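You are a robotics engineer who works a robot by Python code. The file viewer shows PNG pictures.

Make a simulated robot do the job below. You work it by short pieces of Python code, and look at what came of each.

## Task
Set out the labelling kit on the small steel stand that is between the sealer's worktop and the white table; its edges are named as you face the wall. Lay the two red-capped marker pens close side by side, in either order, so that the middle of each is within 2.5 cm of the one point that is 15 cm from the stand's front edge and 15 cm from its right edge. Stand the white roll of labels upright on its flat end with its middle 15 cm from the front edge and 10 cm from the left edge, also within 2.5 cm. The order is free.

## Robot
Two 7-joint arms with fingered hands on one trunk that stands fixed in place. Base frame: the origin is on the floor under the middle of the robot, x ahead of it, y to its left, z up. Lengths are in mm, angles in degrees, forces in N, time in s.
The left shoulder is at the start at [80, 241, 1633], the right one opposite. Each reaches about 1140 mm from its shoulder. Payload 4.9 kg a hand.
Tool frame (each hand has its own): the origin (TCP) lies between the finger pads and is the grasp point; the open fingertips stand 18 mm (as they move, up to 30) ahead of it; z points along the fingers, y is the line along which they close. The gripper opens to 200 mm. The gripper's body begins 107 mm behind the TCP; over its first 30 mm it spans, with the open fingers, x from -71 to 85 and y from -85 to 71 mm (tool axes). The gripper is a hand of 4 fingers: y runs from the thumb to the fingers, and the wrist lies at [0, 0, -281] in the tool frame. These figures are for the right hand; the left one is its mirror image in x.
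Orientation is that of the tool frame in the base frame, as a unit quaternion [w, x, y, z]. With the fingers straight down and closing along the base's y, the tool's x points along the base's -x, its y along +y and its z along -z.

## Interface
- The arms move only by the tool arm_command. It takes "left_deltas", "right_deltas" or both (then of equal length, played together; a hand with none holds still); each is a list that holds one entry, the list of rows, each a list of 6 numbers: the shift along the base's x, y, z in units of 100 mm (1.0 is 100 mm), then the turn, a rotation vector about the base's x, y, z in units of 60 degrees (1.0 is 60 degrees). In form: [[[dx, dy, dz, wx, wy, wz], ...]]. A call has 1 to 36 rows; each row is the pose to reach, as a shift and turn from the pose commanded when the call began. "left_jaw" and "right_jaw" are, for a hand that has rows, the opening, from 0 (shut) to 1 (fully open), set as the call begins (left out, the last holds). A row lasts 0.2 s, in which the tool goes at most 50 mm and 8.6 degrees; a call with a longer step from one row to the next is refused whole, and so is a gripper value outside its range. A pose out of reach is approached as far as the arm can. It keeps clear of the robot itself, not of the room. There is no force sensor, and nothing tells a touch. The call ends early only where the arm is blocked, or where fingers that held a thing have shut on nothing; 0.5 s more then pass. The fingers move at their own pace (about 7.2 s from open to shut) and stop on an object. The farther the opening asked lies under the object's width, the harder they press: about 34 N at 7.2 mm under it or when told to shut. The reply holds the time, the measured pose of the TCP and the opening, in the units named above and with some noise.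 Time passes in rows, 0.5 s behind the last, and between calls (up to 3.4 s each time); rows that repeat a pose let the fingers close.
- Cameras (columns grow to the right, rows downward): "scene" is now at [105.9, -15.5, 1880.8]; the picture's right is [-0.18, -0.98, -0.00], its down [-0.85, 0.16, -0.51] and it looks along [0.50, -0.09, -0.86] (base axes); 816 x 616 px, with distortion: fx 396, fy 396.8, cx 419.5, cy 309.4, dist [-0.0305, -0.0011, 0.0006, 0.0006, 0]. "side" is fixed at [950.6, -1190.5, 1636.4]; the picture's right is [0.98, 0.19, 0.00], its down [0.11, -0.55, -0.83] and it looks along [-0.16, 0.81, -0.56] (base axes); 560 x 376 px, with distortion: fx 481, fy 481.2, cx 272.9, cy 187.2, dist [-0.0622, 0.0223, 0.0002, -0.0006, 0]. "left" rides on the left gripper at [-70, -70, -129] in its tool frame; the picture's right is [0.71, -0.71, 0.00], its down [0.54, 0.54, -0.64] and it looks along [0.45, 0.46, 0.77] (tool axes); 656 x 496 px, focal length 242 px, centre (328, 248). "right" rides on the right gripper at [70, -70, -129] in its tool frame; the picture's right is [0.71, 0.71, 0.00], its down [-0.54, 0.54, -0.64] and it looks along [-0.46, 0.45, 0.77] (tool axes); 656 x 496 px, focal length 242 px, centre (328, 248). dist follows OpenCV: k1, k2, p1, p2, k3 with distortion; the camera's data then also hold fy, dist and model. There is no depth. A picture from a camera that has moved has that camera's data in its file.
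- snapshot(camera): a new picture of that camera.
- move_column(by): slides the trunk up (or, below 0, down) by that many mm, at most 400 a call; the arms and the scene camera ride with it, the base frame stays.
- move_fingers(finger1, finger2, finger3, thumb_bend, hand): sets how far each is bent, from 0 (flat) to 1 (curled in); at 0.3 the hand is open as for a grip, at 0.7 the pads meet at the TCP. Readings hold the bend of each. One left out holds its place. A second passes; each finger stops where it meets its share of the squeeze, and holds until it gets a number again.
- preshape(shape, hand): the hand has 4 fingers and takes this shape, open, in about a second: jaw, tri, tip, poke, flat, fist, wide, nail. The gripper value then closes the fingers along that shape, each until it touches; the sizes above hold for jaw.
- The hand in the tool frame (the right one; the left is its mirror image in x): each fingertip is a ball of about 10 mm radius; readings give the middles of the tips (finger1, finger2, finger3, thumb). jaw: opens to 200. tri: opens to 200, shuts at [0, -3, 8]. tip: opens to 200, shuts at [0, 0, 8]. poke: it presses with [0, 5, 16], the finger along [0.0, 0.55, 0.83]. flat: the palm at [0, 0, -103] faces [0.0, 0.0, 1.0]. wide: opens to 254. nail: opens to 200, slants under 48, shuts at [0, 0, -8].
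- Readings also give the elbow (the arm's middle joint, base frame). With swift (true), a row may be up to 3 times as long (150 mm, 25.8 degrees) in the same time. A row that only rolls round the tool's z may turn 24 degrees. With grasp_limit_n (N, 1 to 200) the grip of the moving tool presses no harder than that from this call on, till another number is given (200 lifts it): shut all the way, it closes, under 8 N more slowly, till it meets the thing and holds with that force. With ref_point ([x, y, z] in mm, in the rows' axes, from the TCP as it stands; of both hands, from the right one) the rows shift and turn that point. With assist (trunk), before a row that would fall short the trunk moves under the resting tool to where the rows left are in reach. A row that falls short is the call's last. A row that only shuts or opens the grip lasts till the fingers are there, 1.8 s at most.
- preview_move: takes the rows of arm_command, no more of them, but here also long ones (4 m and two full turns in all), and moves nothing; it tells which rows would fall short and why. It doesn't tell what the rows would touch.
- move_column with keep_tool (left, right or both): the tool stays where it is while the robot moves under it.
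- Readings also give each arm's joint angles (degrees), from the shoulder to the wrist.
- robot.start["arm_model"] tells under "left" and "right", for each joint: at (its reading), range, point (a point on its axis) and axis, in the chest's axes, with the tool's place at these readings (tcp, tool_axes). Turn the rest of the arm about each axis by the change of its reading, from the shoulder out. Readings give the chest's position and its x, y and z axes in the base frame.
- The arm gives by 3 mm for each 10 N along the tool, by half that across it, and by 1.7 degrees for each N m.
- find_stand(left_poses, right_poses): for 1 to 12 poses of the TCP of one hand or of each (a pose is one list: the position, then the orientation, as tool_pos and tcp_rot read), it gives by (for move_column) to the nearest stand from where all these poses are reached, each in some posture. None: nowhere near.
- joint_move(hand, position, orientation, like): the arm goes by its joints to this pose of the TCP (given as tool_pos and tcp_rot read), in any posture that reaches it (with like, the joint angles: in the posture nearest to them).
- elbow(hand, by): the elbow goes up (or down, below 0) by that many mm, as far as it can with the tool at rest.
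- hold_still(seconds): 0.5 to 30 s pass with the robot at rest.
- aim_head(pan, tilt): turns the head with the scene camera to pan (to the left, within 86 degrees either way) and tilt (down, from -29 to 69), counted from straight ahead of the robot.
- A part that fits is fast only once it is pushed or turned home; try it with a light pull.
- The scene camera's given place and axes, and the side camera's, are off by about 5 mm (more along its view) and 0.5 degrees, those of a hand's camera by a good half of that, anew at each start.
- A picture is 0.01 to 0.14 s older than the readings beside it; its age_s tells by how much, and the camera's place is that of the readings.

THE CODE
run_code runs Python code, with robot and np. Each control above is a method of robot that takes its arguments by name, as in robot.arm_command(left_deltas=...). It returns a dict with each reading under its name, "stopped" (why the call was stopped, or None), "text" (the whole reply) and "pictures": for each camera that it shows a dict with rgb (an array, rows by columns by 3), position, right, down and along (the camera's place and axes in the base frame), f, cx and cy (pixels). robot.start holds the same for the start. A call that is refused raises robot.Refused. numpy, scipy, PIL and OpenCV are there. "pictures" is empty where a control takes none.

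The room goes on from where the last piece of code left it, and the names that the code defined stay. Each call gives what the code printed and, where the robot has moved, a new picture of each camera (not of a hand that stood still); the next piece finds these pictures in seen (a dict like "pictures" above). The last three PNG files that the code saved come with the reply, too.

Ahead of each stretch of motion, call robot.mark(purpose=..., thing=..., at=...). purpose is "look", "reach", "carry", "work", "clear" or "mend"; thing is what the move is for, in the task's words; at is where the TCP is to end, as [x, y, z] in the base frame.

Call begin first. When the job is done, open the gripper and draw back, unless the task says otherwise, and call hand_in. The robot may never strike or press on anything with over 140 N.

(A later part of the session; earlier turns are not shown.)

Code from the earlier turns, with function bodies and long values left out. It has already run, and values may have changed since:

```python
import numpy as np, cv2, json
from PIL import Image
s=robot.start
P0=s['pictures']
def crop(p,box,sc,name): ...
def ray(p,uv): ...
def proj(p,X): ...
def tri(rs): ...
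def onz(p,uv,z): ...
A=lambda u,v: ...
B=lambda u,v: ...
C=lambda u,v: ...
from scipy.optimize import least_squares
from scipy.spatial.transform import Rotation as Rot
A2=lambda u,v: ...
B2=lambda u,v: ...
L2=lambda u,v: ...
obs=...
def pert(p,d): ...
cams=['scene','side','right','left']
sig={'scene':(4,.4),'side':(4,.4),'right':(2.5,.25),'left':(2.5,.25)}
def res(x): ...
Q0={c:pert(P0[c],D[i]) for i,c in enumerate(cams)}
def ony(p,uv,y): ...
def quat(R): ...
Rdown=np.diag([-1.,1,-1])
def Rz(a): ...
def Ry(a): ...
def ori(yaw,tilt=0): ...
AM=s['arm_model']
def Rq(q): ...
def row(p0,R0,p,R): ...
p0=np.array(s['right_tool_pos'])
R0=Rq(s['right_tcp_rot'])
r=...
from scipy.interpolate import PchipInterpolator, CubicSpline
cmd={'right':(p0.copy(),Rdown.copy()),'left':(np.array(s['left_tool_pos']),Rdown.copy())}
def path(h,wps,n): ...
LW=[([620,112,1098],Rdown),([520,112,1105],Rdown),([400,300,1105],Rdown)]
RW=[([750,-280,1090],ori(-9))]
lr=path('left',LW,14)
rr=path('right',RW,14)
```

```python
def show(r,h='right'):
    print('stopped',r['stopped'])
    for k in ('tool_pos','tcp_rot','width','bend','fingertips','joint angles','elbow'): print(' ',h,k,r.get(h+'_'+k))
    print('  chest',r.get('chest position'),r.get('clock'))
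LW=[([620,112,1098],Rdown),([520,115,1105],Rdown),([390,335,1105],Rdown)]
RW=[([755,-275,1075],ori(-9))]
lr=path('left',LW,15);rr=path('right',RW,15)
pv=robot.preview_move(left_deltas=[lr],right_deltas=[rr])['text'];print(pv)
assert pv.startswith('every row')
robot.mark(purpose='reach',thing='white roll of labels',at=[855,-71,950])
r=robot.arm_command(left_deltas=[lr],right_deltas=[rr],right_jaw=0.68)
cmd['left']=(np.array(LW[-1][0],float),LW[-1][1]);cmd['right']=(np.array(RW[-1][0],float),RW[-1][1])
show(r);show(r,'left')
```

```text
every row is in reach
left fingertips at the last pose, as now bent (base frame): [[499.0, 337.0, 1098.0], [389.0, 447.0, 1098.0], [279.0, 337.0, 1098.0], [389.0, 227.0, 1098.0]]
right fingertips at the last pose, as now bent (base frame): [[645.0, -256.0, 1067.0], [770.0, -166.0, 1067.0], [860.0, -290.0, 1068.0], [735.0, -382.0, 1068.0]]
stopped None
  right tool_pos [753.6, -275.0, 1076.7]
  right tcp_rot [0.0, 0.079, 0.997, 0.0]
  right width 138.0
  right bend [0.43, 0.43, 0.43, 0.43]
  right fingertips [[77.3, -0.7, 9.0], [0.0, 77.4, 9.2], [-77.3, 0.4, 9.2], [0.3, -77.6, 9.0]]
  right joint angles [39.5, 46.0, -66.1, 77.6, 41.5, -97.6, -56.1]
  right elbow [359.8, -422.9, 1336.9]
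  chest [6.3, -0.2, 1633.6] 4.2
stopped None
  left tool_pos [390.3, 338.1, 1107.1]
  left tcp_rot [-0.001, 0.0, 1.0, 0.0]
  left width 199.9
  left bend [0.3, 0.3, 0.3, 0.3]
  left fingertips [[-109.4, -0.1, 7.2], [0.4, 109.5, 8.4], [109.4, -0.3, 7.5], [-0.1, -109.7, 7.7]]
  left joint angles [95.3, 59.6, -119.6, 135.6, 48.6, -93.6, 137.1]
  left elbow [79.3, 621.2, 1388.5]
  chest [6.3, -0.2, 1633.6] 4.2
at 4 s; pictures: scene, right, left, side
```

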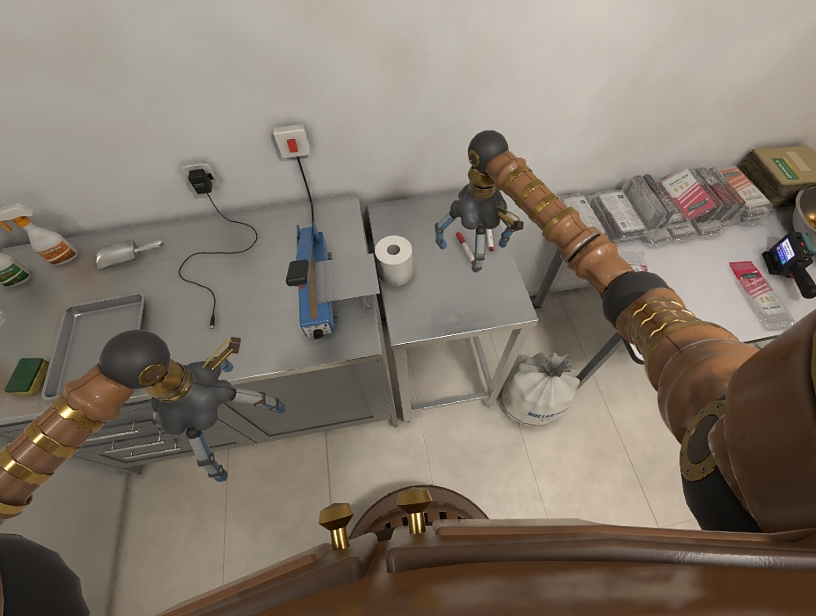

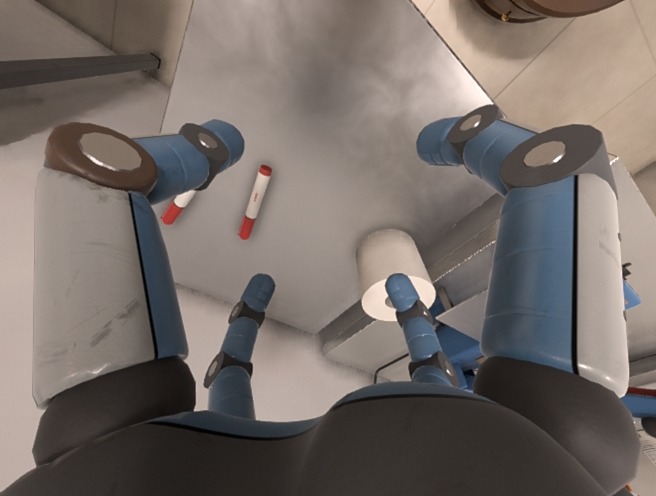

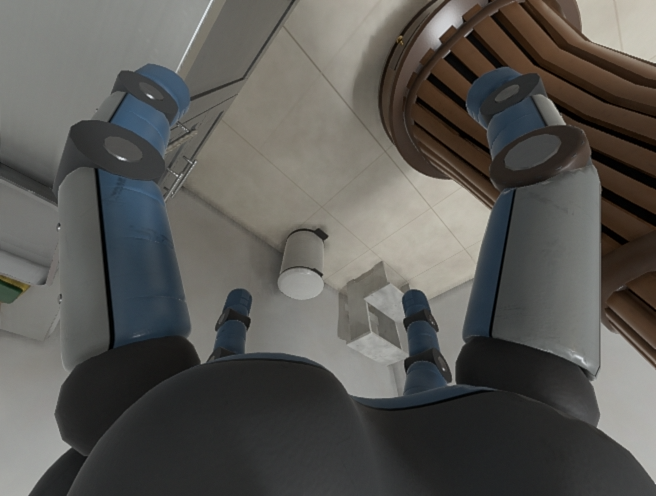

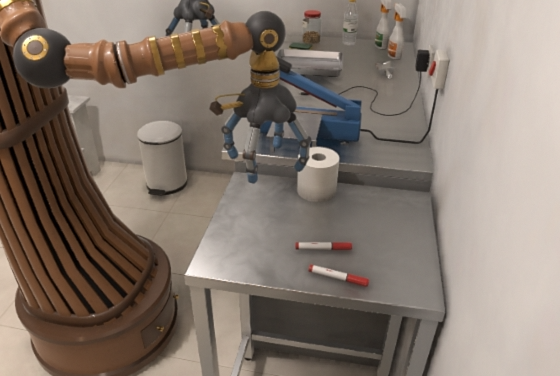

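```python
P1=dict(seen)
robot.mark(purpose='reach',thing='white roll of labels',at=[855,-71,950])
r=robot.move_column(by=-400,keep_tool='right')
print(r['text'])
```

```text
clock: 10.7
left_tool_pos: [388.5, 335.4, 707.1]
left_tcp_rot: [-0.001, 0.0, 1.0, 0.0]
left_width: 199.9
left_shape: jaw
left_bend: [0.3, 0.3, 0.3, 0.3]
left_fingertips: [[-109.4, -0.1, 7.2], [0.4, 109.5, 8.4], [109.4, -0.3, 7.5], [-0.1, -109.7, 7.7]]
left_joint angles: [95.2, 59.6, -119.4, 135.7, 48.7, -93.8, 137.2]
left_elbow: [82.4, 618.2, 988.7]
right_tool_pos: [754.1, -275.1, 1076.4]
right_tcp_rot: [0.0, 0.078, 0.997, 0.0]
right_width: 138.0
right_shape: jaw
right_bend: [0.43, 0.43, 0.43, 0.43]
right_fingertips: [[77.3, -0.7, 9.0], [0.0, 77.4, 9.2], [-77.3, 0.4, 9.2], [0.3, -77.6, 9.0]]
right_joint angles: [40.0, 81.6, -63.3, 87.1, 79.1, -115.7, -38.4]
right_elbow: [444.5, -501.2, 1186.8]
trunk travel left (down, up): [-251.0, 589.0]
chest position: [4.7, 0.8, 1232.7]
chest axes: [[1.0, 0.0, -0.0038], [0.0, 1.0, -0.0005], [0.0038, 0.0005, 1.0]]
head pan, tilt: [-10.6, 59.3]
at 11 s; pictures: scene, left, side
```

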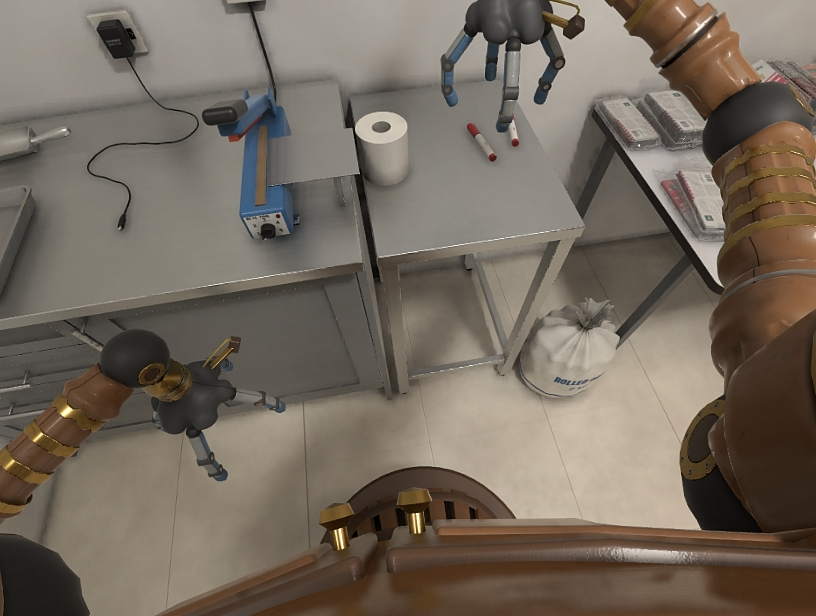

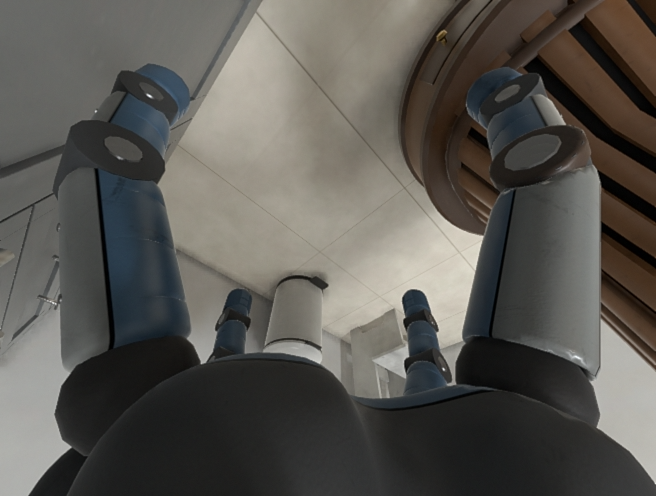

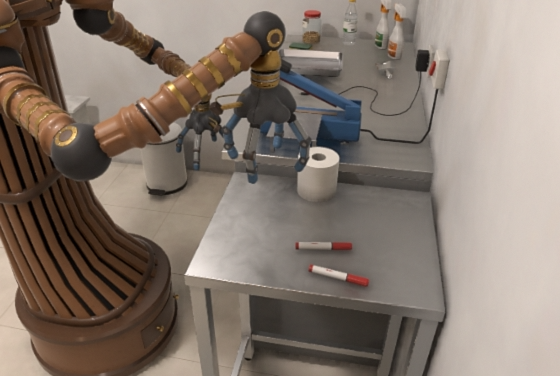

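```python
P2=dict(seen)
def go(wps,n,h='right',hold=0,**kw):
    rows=path(h,wps,n);rows+= [rows[-1]]*hold
    pv=robot.preview_move(**{h+'_deltas':[rows]})['text']
    if not pv.startswith('every row'): print(pv); raise RuntimeError('short')
    r=robot.arm_command(**{h+'_deltas':[rows]},**kw)
    cmd[h]=(np.array(wps[-1][0],float),wps[-1][1])
    show(r,h);print('  err',np.array(r[h+'_tool_pos'])-cmd[h][0],np.degrees(Rot.from_matrix(Rq(r[h+'_tcp_rot'])@cmd[h][1].T).as_rotvec()))
    return r
cmd['right']=(np.array([754.1,-275.1,1076.4]),ori(-9))
r=go([([855,-72,1020],ori(-18))],10)
```

```text
stopped None
  right tool_pos [854.4, -69.2, 1020.1]
  right tcp_rot [0.0, 0.155, 0.988, 0.001]
  right width 138.0
  right bend [0.43, 0.43, 0.43, 0.43]
  right fingertips [[77.3, -0.7, 9.0], [0.0, 77.4, 9.2], [-77.3, 0.4, 9.2], [0.3, -77.6, 9.0]]
  right joint angles [15.4, 90.9, -80.7, 58.7, 85.8, -98.2, -29.0]
  right elbow [523.2, -317.4, 1246.4]
  chest [4.3, 2.2, 1232.1] 13.1
  err [-0.6  2.8  0.1] [ 0.1 -0.   0.2]
at 13 s; pictures: scene, right, side
```

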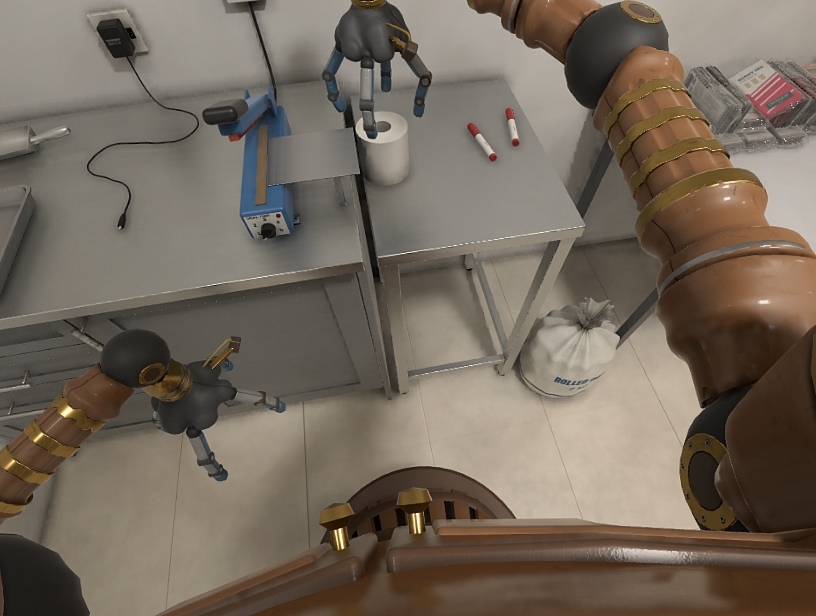

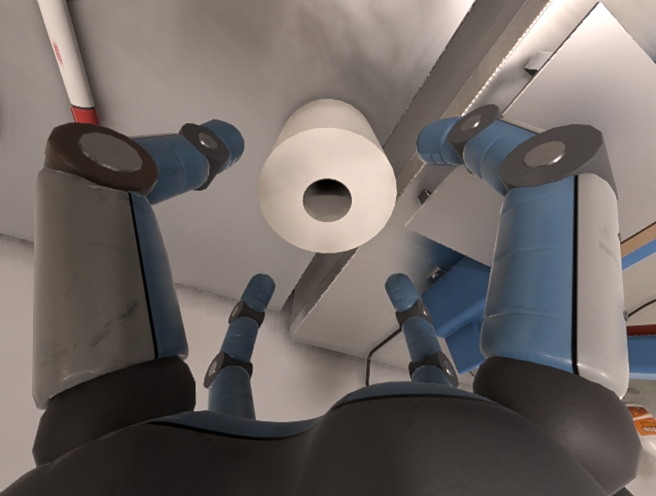

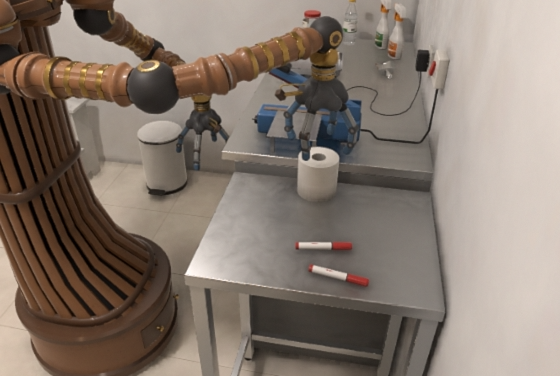

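```python
P3=dict(seen)
crop(P3['right'],(240,80,440,280),5,'a.png')
crop(P3['scene'],(340,60,600,290),4,'b.png')
crop(P1['right'],(140,130,300,260),6,'c.png')
for z in (968,972,976):
    print(z,[onz(P3['right'],uv,z) for uv in [(327,177.5),(327,222.5),(302.5,200),(352,200)]])
print(onz(P3['right'],(406,228),989),onz(P3['right'],(600,2),989))
```

```text
968 [array([837.2, -78.1, 968. ]), array([874.9, -59. , 968. ]), array([864.1, -87.5, 968. ]), array([845.3, -50.5, 968. ])]
972 [array([835.6, -78.9, 972. ]), array([872.5, -60.2, 972. ]), array([861.9, -88. , 972. ]), array([843.5, -51.9, 972. ])]
976 [array([834. , -79.7, 976. ]), array([870.1, -61.4, 976. ]), array([859.8, -88.6, 976. ]), array([841.8, -53.3, 976. ])]
[838.1  -6.1 989. ] [694.7  -7.9 989. ]
at 13 s; pictures: a.png, b.png, c.png
```

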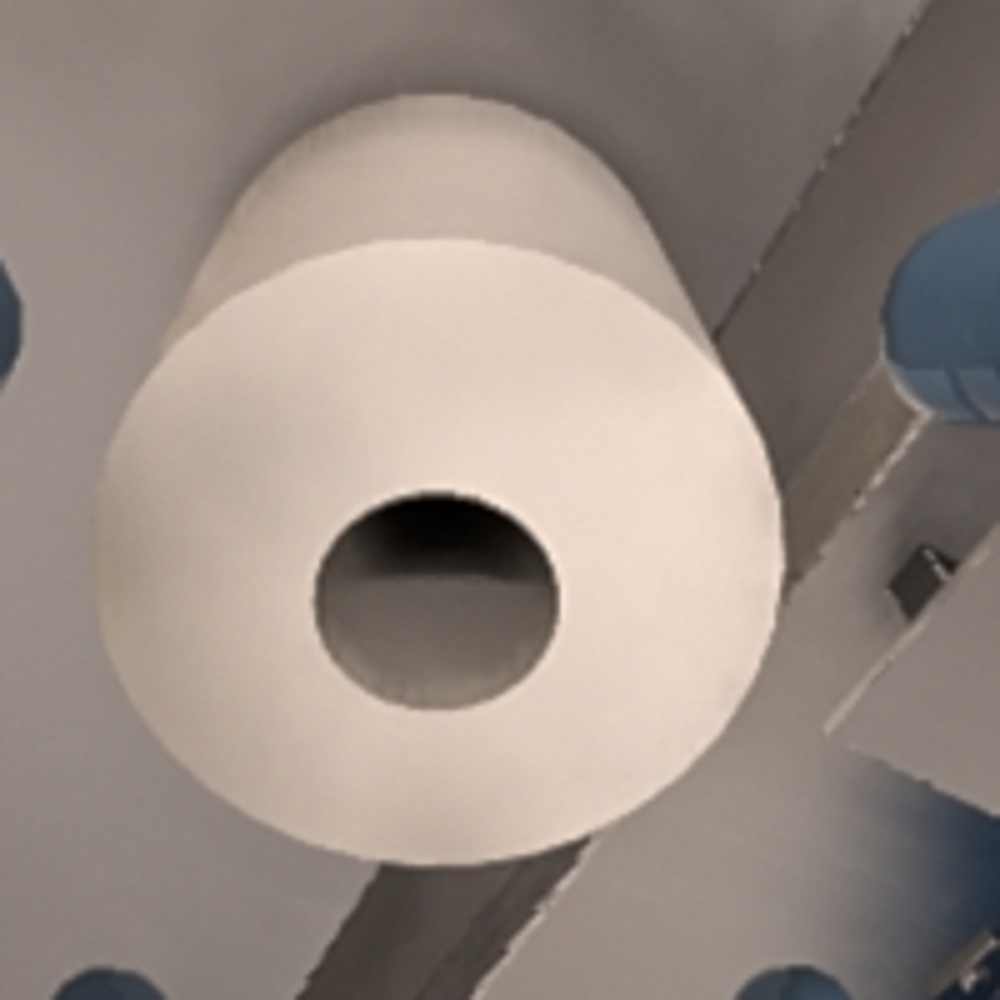

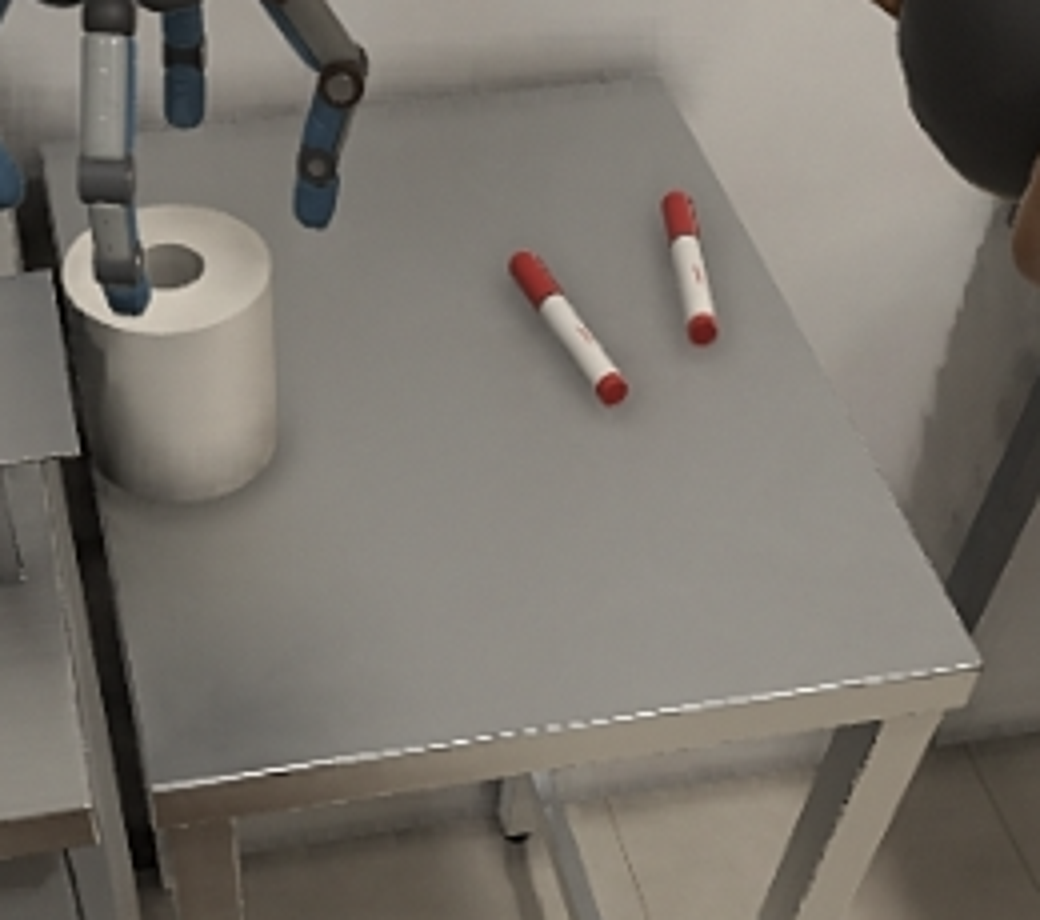

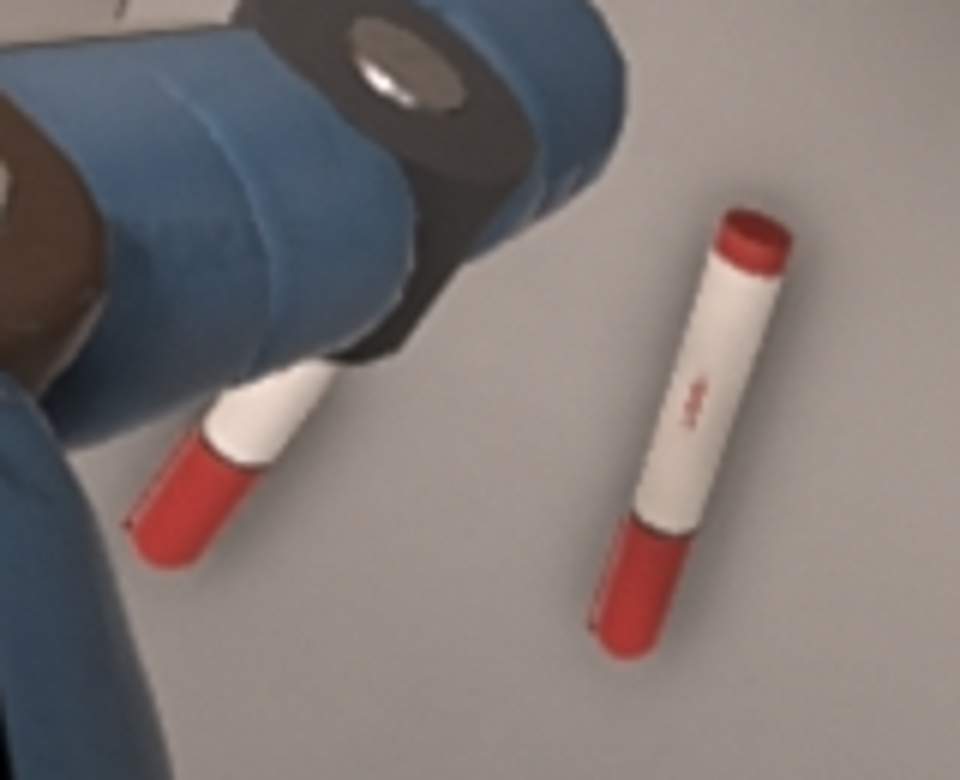

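```python
def pertc(p,d):
    q=dict(p);M=np.array([p['right'],p['down'],p['along']]).T
    q['position']=p['position']+M@d[:3]
    M2=M@Rot.from_rotvec(np.radians(d[3:])).as_matrix()
    q['right'],q['down'],q['along']=M2.T
    return q
def CR(x,y,sc): return lambda u,v:(x+u/sc-.5,y+v/sc-.5)
S3=CR(340,60,4);R3=CR(240,80,5);R1=CR(140,130,6)
OB=[(n,c,P0[c],uv) for n in obs for c,uv in obs[n].items()]
OB+=[('FR','scene',P3['scene'],S3(982,663)),('FL','scene',P3['scene'],S3(153,790)),('BR','scene',P3['scene'],S3(659,76)),
('p1tail','scene',P3['scene'],S3(612.5,391)),('p2tail','scene',P3['scene'],S3(703,331)),('p1cap','scene',P3['scene'],S3(523,264)),('p2cap','scene',P3['scene'],S3(675,203)),
('rolltop','scene',P3['scene'],S3(166,266)),('shFR','scene',P3['scene'],S3(79,455)),('shBR','scene',P3['scene'],S3(51,269)),('wtFR','scene',P3['scene'],S3(92,806)),
('shBR','right',P3['right'],R3(825,732)),('shFR','right',P3['right'],(600,1.5)),('p1tail','right',P1['right'],R1(758,226)),('p1cap','right',P1['right'],R1(628,636)),('p2cap','right',P1['right'],R1(167,545))]
circ=[(P3['right'],R3(*uv)) for uv in [(440,238),(785,560),(440,867),(96,560),(200,315),(680,315),(680,775),(200,777)]]
def BA(OB,circ):
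    names=sorted(set(o[0] for o in OB));ix={n:i for i,n in enumerate(names)}
    X0=np.array([tri([ray(p,uv) for m,c,p,uv in OB if m==n])[0] for n in names])
    def res(x):
        D=dict(zip(cams,x[:24].reshape(4,6)));rad=x[24];X=x[25:].reshape(-1,3);r=[]
        for c in cams: r+=list(D[c][:3]/sig[c][0])+list(D[c][3:]/sig[c][1])
        for n,c,p,uv in OB: r+=list((proj(pertc(p,D[c]),X[ix[n]])[0]-uv)/(0.9 if 'cap' in n else 0.45))
        for p,uv in circ:
            c0=X[ix['rolltop']];r.append((np.linalg.norm(onz(pertc(p,D['right']),uv,c0[2])-c0)-rad)/0.7)
        r+=[(X[ix['FR'],2]-X[ix['FL'],2])/.2,(X[ix['FR'],2]-X[ix['BR'],2])/.2]
        return np.array(r)
    sol=least_squares(res,np.r_[np.zeros(24),55,X0.ravel()],loss='soft_l1')
    D=dict(zip(cams,sol.x[:24].reshape(4,6)));XX=dict(zip(names,sol.x[25:].reshape(-1,3)))
    print('cost',sol.cost,'rad',sol.x[24],{c:np.round(D[c],2).tolist() for c in D})
    for n in names:print(n,XX[n])
    return D,XX
D,XX=BA(OB,circ)
cam=lambda P,c:pertc(P[c],D[c])
print('roll foot',[(z,round(np.linalg.norm(onz(cam(P3,'right'),R3(440,93),z)[:2]-XX['rolltop'][:2]),1)) for z in (855,860,865)])
```

```text
cost 19.734533069481387 rad 55.295201268700204 {'scene': [-0.23, -1.12, -5.26, 0.27, -0.16, 0.38], 'side': [0.53, 0.56, 1.61, -0.05, -0.19, -0.02], 'right': [-1.43, 1.87, 2.6, -0.15, -0.13, -0.08], 'left': [2.15, 0.83, 1.28, -0.09, 0.06, 0.05]}
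BR [1170.9 -458.4  862.5]
FL [601.6 -18.7 862.5]
FR [ 602.7 -458.1  862.5]
p1cap [ 965.8 -301.   872.7]
p1tail [ 835.1 -323.9  872.9]
p2cap [1010.2 -415.5  872.8]
p2tail [ 879.2 -393.1  873.1]
rolltop [856.  -70.3 974.1]
shBR [839.8 -10.4 991.1]
shFL [699.7 153.1 991.5]
shFR [699.6  -9.5 990.1]
wtFR [558.1  11.  912.4]
roll foot [(855, np.float64(53.7)), (860, np.float64(54.4)), (865, np.float64(55.2))]
at 13 s; pictures: none, as the robot has not moved
```

```python
robot.mark(purpose='reach',thing='white roll of labels',at=[856,-70,948])
r=go([([856,-73,948],ori(-18))],7)
assert r['stopped'] is None
Z=[0.]*6
r=robot.arm_command(right_deltas=[[Z]],right_jaw=0.0,grasp_limit_n=25)
show(r)
```

```text
stopped None
  right tool_pos [854.1, -70.6, 949.0]
  right tcp_rot [-0.001, 0.156, 0.988, -0.001]
  right width 138.0
  right bend [0.43, 0.43, 0.43, 0.43]
  right fingertips [[77.3, -0.7, 9.0], [0.0, 77.4, 9.2], [-77.3, 0.4, 9.2], [0.3, -77.6, 9.0]]
  right joint angles [16.1, 86.5, -83.5, 59.8, 83.6, -93.7, -28.7]
  right elbow [520.8, -324.7, 1211.5]
  chest [4.3, 2.1, 1231.8] 15.0
  err [-1.9  2.4  1. ] [-0.1  0.1  0.1]
stopped None
  right tool_pos [853.2, -70.8, 947.7]
  right tcp_rot [0.0, 0.157, 0.988, -0.001]
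  right width 101.9
  right bend [0.5, 0.49, 0.49, 0.5]
  right fingertips [[58.6, -0.4, 7.3], [-0.2, 61.8, 8.0], [-62.9, 0.3, 7.6], [-0.2, -60.5, 7.7]]
  right joint angles [16.1, 86.5, -83.6, 59.9, 83.5, -93.6, -28.5]
  right elbow [519.6, -326.6, 1209.6]
  chest [4.6, 2.1, 1231.7] 17.3
at 17 s; pictures: scene, right, side
```

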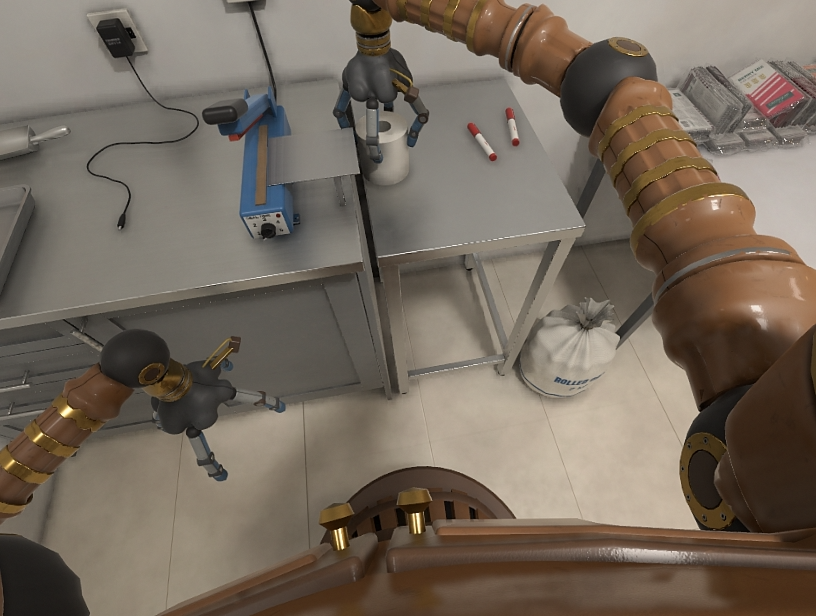

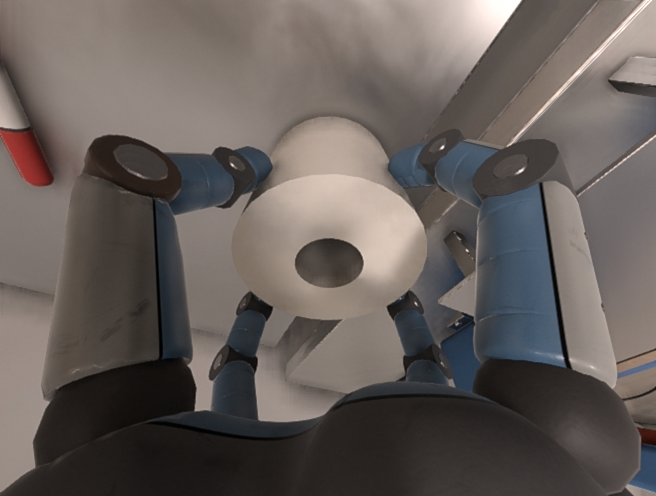

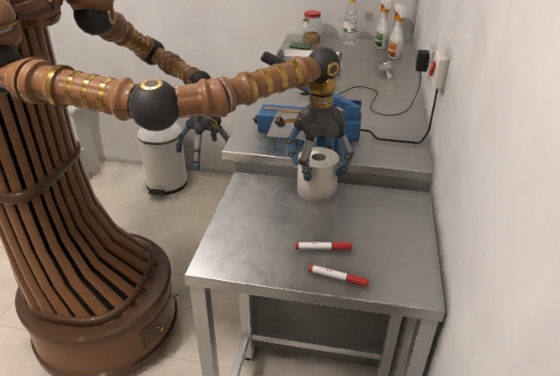

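```python
P4=dict(seen)
robot.mark(purpose='carry',thing='white roll of labels',at=[752,-119,948])
r=go([([855,-84,968],ori(-20)),([832,-110,978],ori(-27)),([765,-121,968],ori(-37)),([752,-121,948],ori(-38))],16)
```

```text
stopped None
  right tool_pos [750.2, -119.9, 947.8]
  right tcp_rot [-0.001, 0.325, 0.946, -0.001]
  right width 101.8
  right bend [0.5, 0.49, 0.49, 0.5]
  right fingertips [[58.6, -0.4, 7.3], [-0.2, 61.8, 8.0], [-62.9, 0.3, 7.6], [-0.2, -60.5, 7.7]]
  right joint angles [31.2, 84.0, -83.3, 87.8, 83.6, -96.5, 3.8]
  right elbow [480.7, -434.4, 1189.2]
  chest [5.9, 1.8, 1231.8] 21.0
  err [-1.8  1.1 -0.2] [-0.1  0.1  0.1]
at 21 s; pictures: scene, right, side
```

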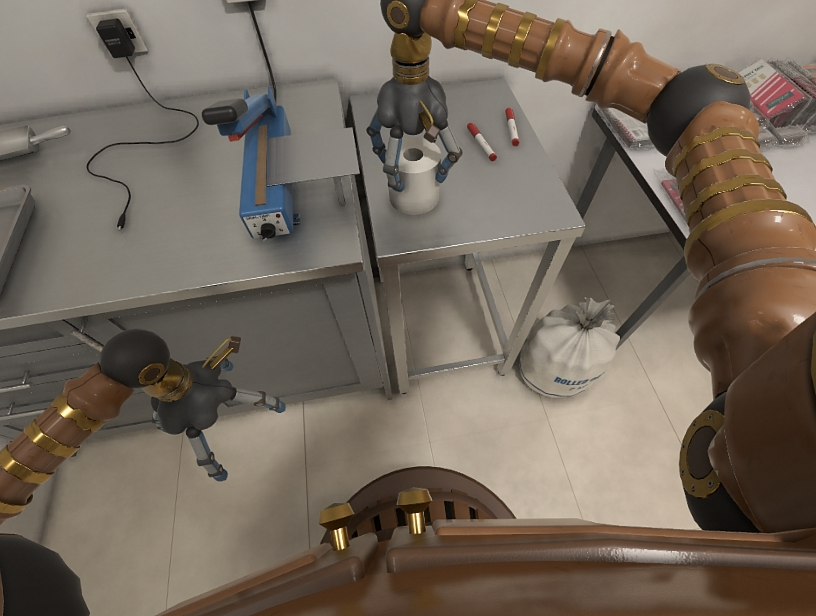

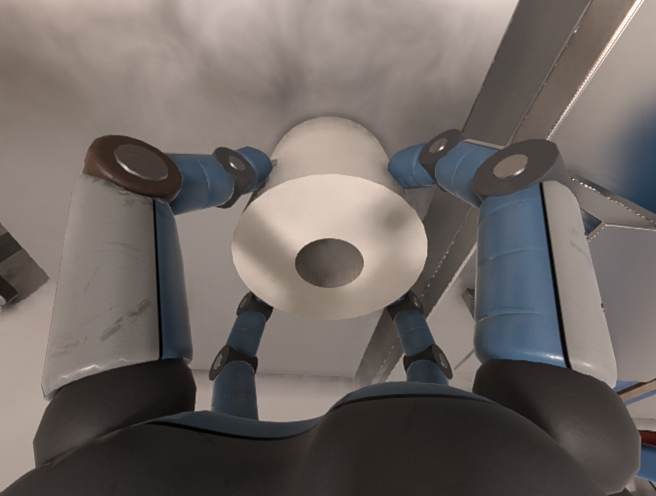

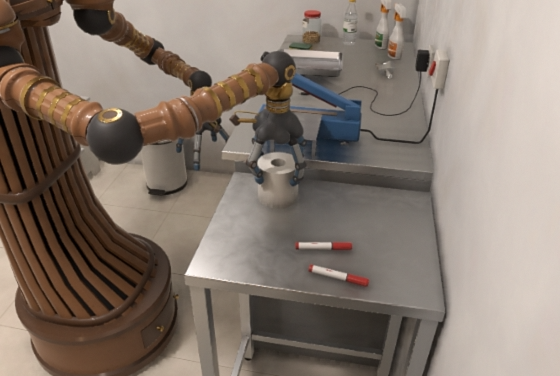

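```python
robot.mark(purpose='clear',thing='white roll of labels',at=[752,-119,1005])
r=robot.arm_command(right_deltas=[[Z]],right_jaw=0.77)
show(r)
assert r['right_width']>135
robot.mark(purpose='reach',thing='first red-capped marker pen',at=[901,-312,882])
r=go([([752,-121,998],ori(-38)),([775,-150,1020],ori(-31)),([850,-247,1008],ori(-5)),([903,-313,935],ori(10))],19)
```

```text
stopped None
  right tool_pos [750.1, -119.8, 948.0]
  right tcp_rot [-0.002, 0.325, 0.946, -0.002]
  right width 151.4
  right bend [0.39, 0.39, 0.39, 0.4]
  right fingertips [[86.5, 0.4, 7.7], [-0.3, 86.4, 8.2], [-87.8, 0.0, 7.8], [0.9, -86.5, 7.4]]
  right joint angles [31.1, 84.0, -83.3, 87.6, 83.6, -96.6, 3.7]
  right elbow [484.3, -437.3, 1188.4]
  chest [5.3, 0.9, 1232.4] 22.7
stopped None
  right tool_pos [902.2, -311.7, 934.5]
  right tcp_rot [0.0, -0.087, 0.996, 0.0]
  right width 151.5
  right bend [0.39, 0.39, 0.39, 0.4]
  right fingertips [[86.5, 0.4, 7.7], [-0.3, 86.4, 8.2], [-87.8, 0.0, 7.8], [0.9, -86.5, 7.4]]
  right joint angles [27.9, 85.7, -82.5, 48.1, 81.7, -92.4, -80.2]
  right elbow [491.8, -414.9, 1204.5]
  chest [4.8, 0.6, 1232.5] 27.0
  err [-0.8  1.3 -0.5] [ 0.  0. -0.]
at 27 s; pictures: scene, right, side
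```

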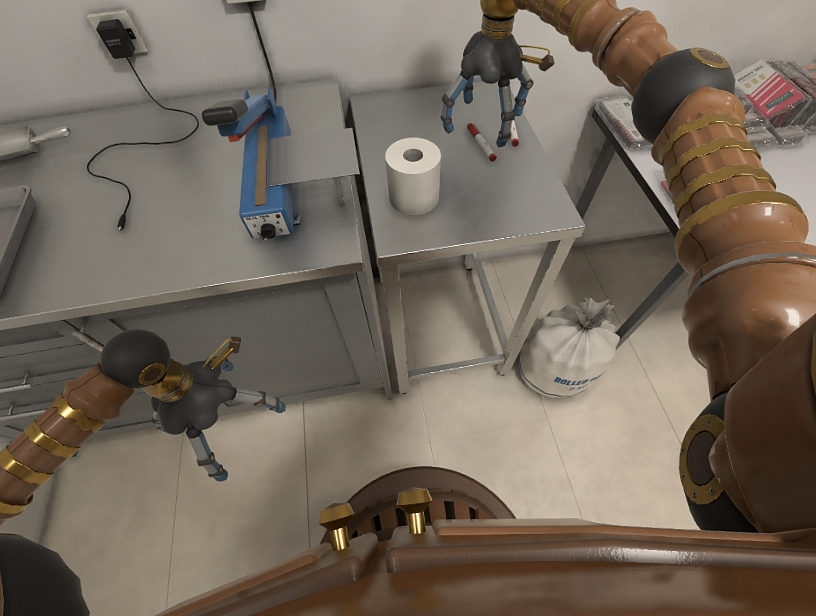

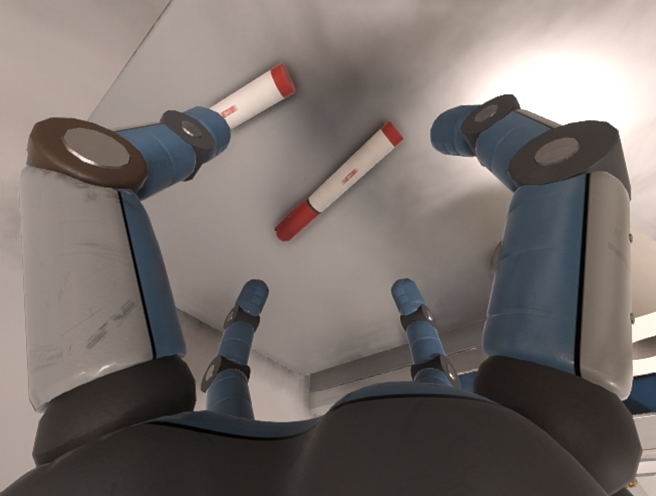

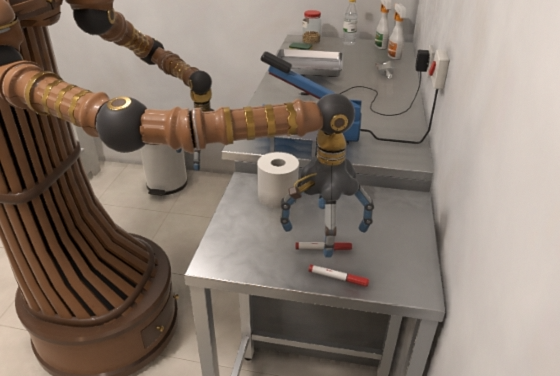

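```python
P5=dict(seen)
crop(P5['right'],(220,50,420,250),6,'a.png')
crop(P4['right'],(0,40,120,200),6,'b.png')
print('roll',tri([ray(cam(P5,'scene'),(413.3,155)),ray(cam(P5,'side'),(278,162))]))
```

```text
roll (array([ 753.5, -120.5,  973.7]), [1.0, 1.0])
at 27 s; pictures: a.png, b.png
```

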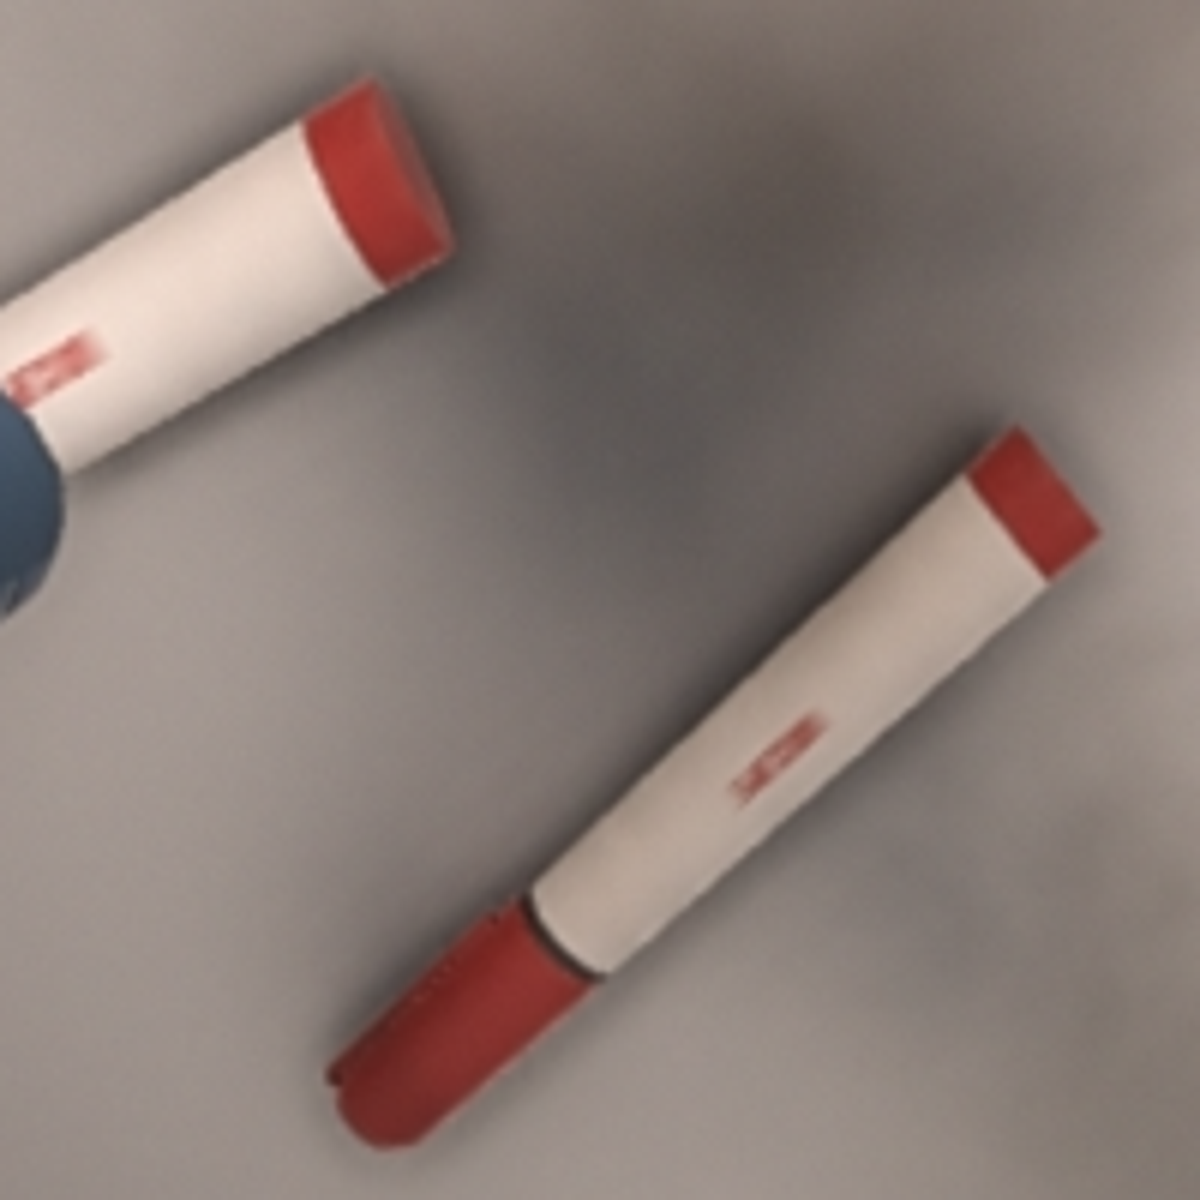

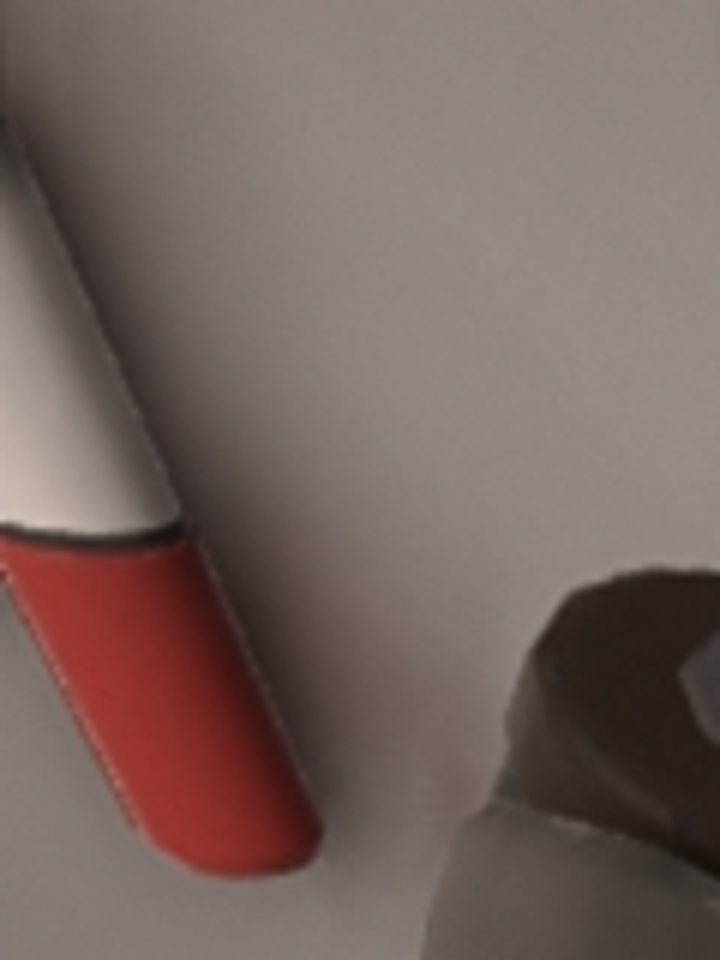

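```python
R5=CR(220,50,6);R4=CR(0,40,6)
OB2=OB+[('p1tail','right',P5['right'],R5(1060,477)),('p2tail','right',P5['right'],R5(417,160)),('p1cap','right',P5['right'],R5(378,1114)),('p1cap','right',P4['right'],R4(236,832)),
('p1ring','right',P5['right'],R5(566,934)),('p1ring','right',P4['right'],R4(82,508)),('p1ring','right',P1['right'],R1(663,521)),('p1ring','side',P0['side'],B(648,464)),('p1ring','scene',P3['scene'],S3(552,305)),
('p2ring','right',P1['right'],R1(233,446)),('p2ring','side',P0['side'],B(709,588)),('p2ring','scene',P3['scene'],S3(685,246))]
D,XX=BA(OB2,circ)
for k in('p1','p2'):
    d=XX[k+'cap']-XX[k+'tail'];print(k,np.linalg.norm(d),np.degrees(np.arctan2(d[1],d[0])),(XX[k+'cap']+XX[k+'tail'])/2)
c=cam(P5,'right')
def ang(c,a,b): return np.arccos(ray(c,a)[1]@ray(c,b)[1])
print('dia',ang(c,R5(1018,424),R5(1102,531))*np.linalg.norm(XX['p1tail']-c['position']),ang(c,R5(523,890),R5(606,980))*np.linalg.norm(XX['p1ring']-c['position']))
for cc in (c,P5['right']): print(onz(cc,R5(1060,477),872),onz(cc,R5(378,1114),872))
# fingertip check
tp=np.array(r['right_tool_pos'])+np.array(r['right_fingertips'])@Rq(r['right_tcp_rot']).T
im=cv2.resize(P5['right']['rgb'],None,fx=3,fy=3,interpolation=cv2.INTER_CUBIC)
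for cc,col in((c,(0,255,0)),(P5['right'],(255,255,0))):
  for t in tp:
    v=t-cc['position'];v/=np.linalg.norm(v);e1=np.cross(v,[0,0,1]);e1/=np.linalg.norm(e1);e2=np.cross(v,e1)
    for uv in proj(cc,np.array([t+10*(e1*np.cos(a)+e2*np.sin(a)) for a in np.linspace(0,6.28,24)])): cv2.circle(im,tuple(int(x) for x in (uv+.5)*3),1,col,-1)
Image.fromarray(im[200:1050,450:1550]).save('a.png')
```

```text
cost 28.537769692963813 rad 55.06166984070498 {'scene': [0.45, -1.02, -5.6, 0.25, -0.18, 0.31], 'side': [0.18, -0.4, 2.31, -0.09, -0.19, -0.08], 'right': [-1.09, 2.11, 3.58, -0.03, -0.08, -0.25], 'left': [2.5, 0.89, 1.5, -0.1, 0.07, 0.05]}
BR [1170.7 -457.3  862.5]
FL [601.2 -18.8 862.5]
FR [ 602.7 -458.4  862.5]
p1cap [ 964.7 -300.2  873.7]
p1ring [ 920.3 -308.2  873.1]
p1tail [ 834.  -324.1  873.2]
p2cap [1010.  -414.7  872.7]
p2ring [ 963.3 -407.1  874.8]
p2tail [ 877.  -392.4  874.2]
rolltop [855.7 -69.9 973.9]
shBR [839.6 -10.3 990.9]
shFL [699.2 153.  991.3]
shFR [699.8  -9.5 989.5]
wtFR [557.6  10.9 912.3]
p1 132.87802730362483 10.390234541744903 [ 899.3 -312.1  873.5]
p2 134.77704022255017 -9.50805353400647 [ 943.5 -403.5  873.5]
dia 16.12024880577429 17.9285208418263
[ 833.8 -323.8  872. ] [ 966.8 -298.3  872. ]
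[ 830.1 -325.5  872. ] [ 963.9 -300.3  872. ]
at 27 s; pictures: a.png
```

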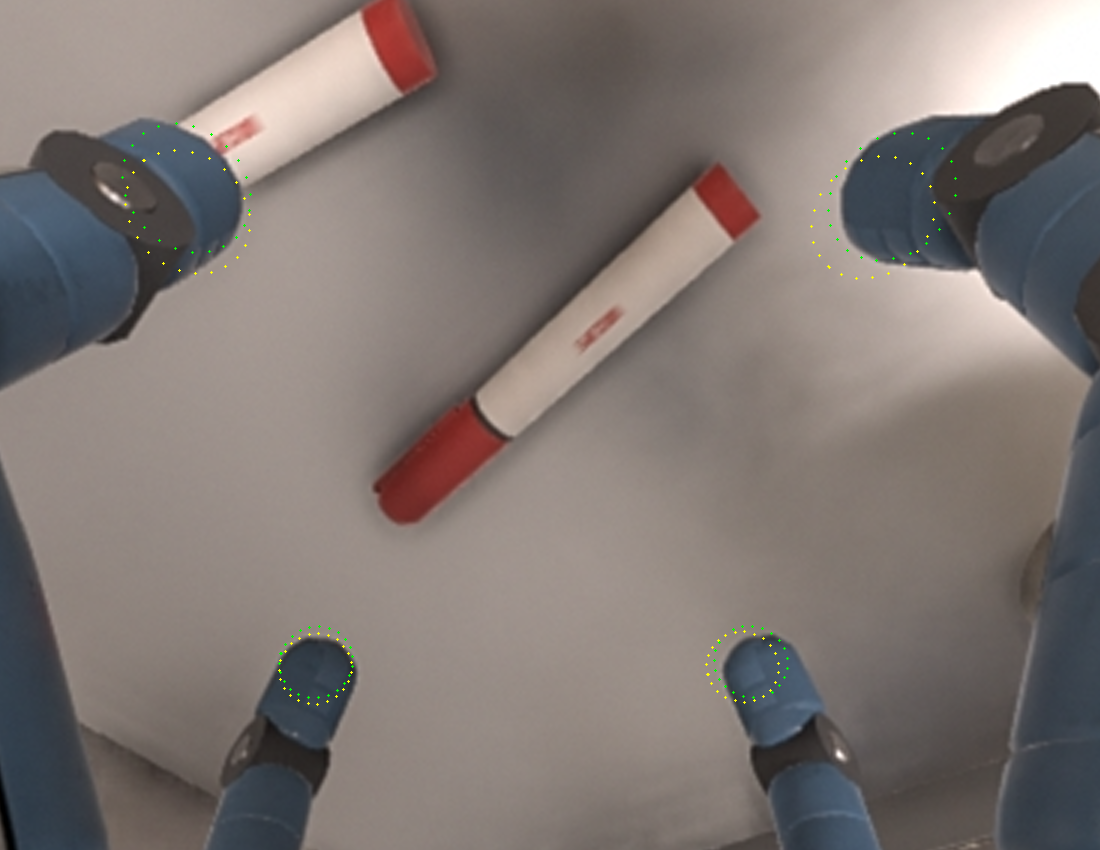

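```python
robot.mark(purpose='reach',thing='first red-capped marker pen',at=[900,-312,884])
r=robot.move_fingers(finger2=0.52,thumb_bend=0.52,hand='right')
show(r)
if abs(r['right_fingertips'][3][1])<62:
    r=go([([900.6,-313.3,884.5],ori(10.4))],6,grasp_limit_n=10)
```

```text
stopped None
  right tool_pos [902.5, -312.0, 934.6]
  right tcp_rot [0.0, -0.086, 0.996, 0.0]
  right width 87.1
  right bend [0.39, 0.52, 0.39, 0.52]
  right fingertips [[86.5, 0.4, 7.7], [-0.4, 55.7, 8.8], [-87.8, 0.0, 7.8], [-0.1, -54.5, 8.5]]
  right joint angles [27.9, 85.8, -82.5, 48.1, 81.7, -92.4, -80.2]
  right elbow [495.1, -415.4, 1204.4]
  chest [4.9, 0.7, 1232.5] 27.9
stopped None
  right tool_pos [900.1, -311.4, 886.3]
  right tcp_rot [0.0, -0.091, 0.996, 0.0]
  right width 87.1
  right bend [0.39, 0.52, 0.39, 0.52]
  right fingertips [[86.5, 0.4, 7.7], [-0.3, 55.2, 7.5], [-87.8, 0.0, 7.8], [-0.1, -54.5, 8.5]]
  right joint angles [27.7, 83.2, -85.2, 47.4, 81.6, -88.7, -80.9]
  right elbow [495.2, -411.3, 1179.9]
  chest [5.0, 0.7, 1233.1] 29.6
  err [-0.5  1.9  1.8] [0. 0. 0.]
at 30 s; pictures: scene, right, side
```

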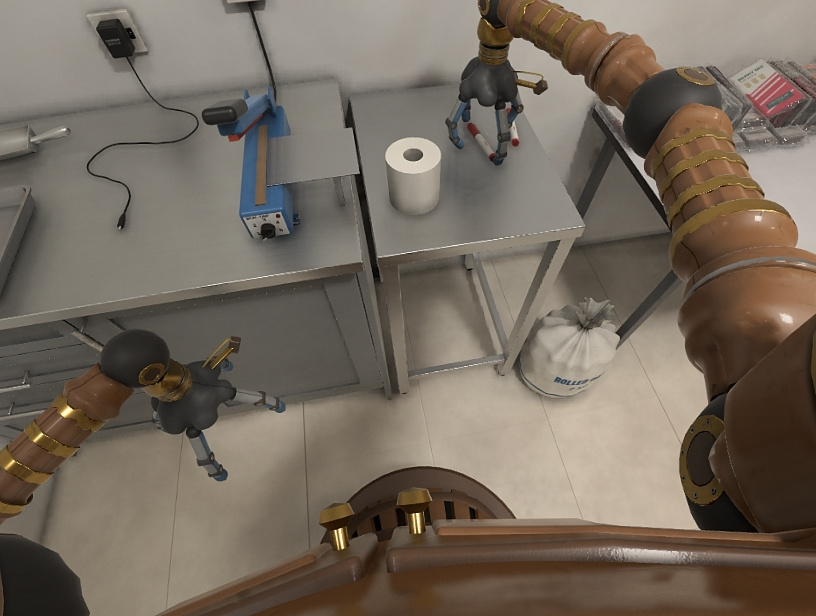

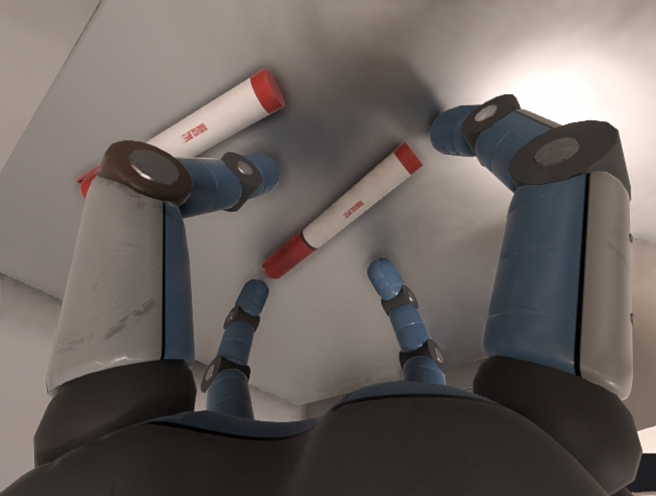

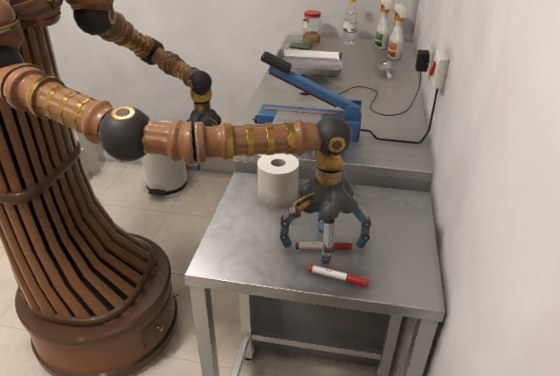

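```python
P6=dict(seen)
sn=robot.snapshot(camera='right');print(sn['text']);print(sn['pictures']['right']['position'],P6['right']['position'])
crop(sn['pictures']['right'],(210,50,490,330),4,'a.png')
crop(P6['side'],(260,200,390,300),8,'b.png')
crop(P6['scene'],(430,90,540,180),9,'c.png')
```

```text
taken
[ 845.1 -391.3 1013.7] [ 845.1 -391.3 1013.7]
at 30 s; pictures: a.png, b.png, c.png
```

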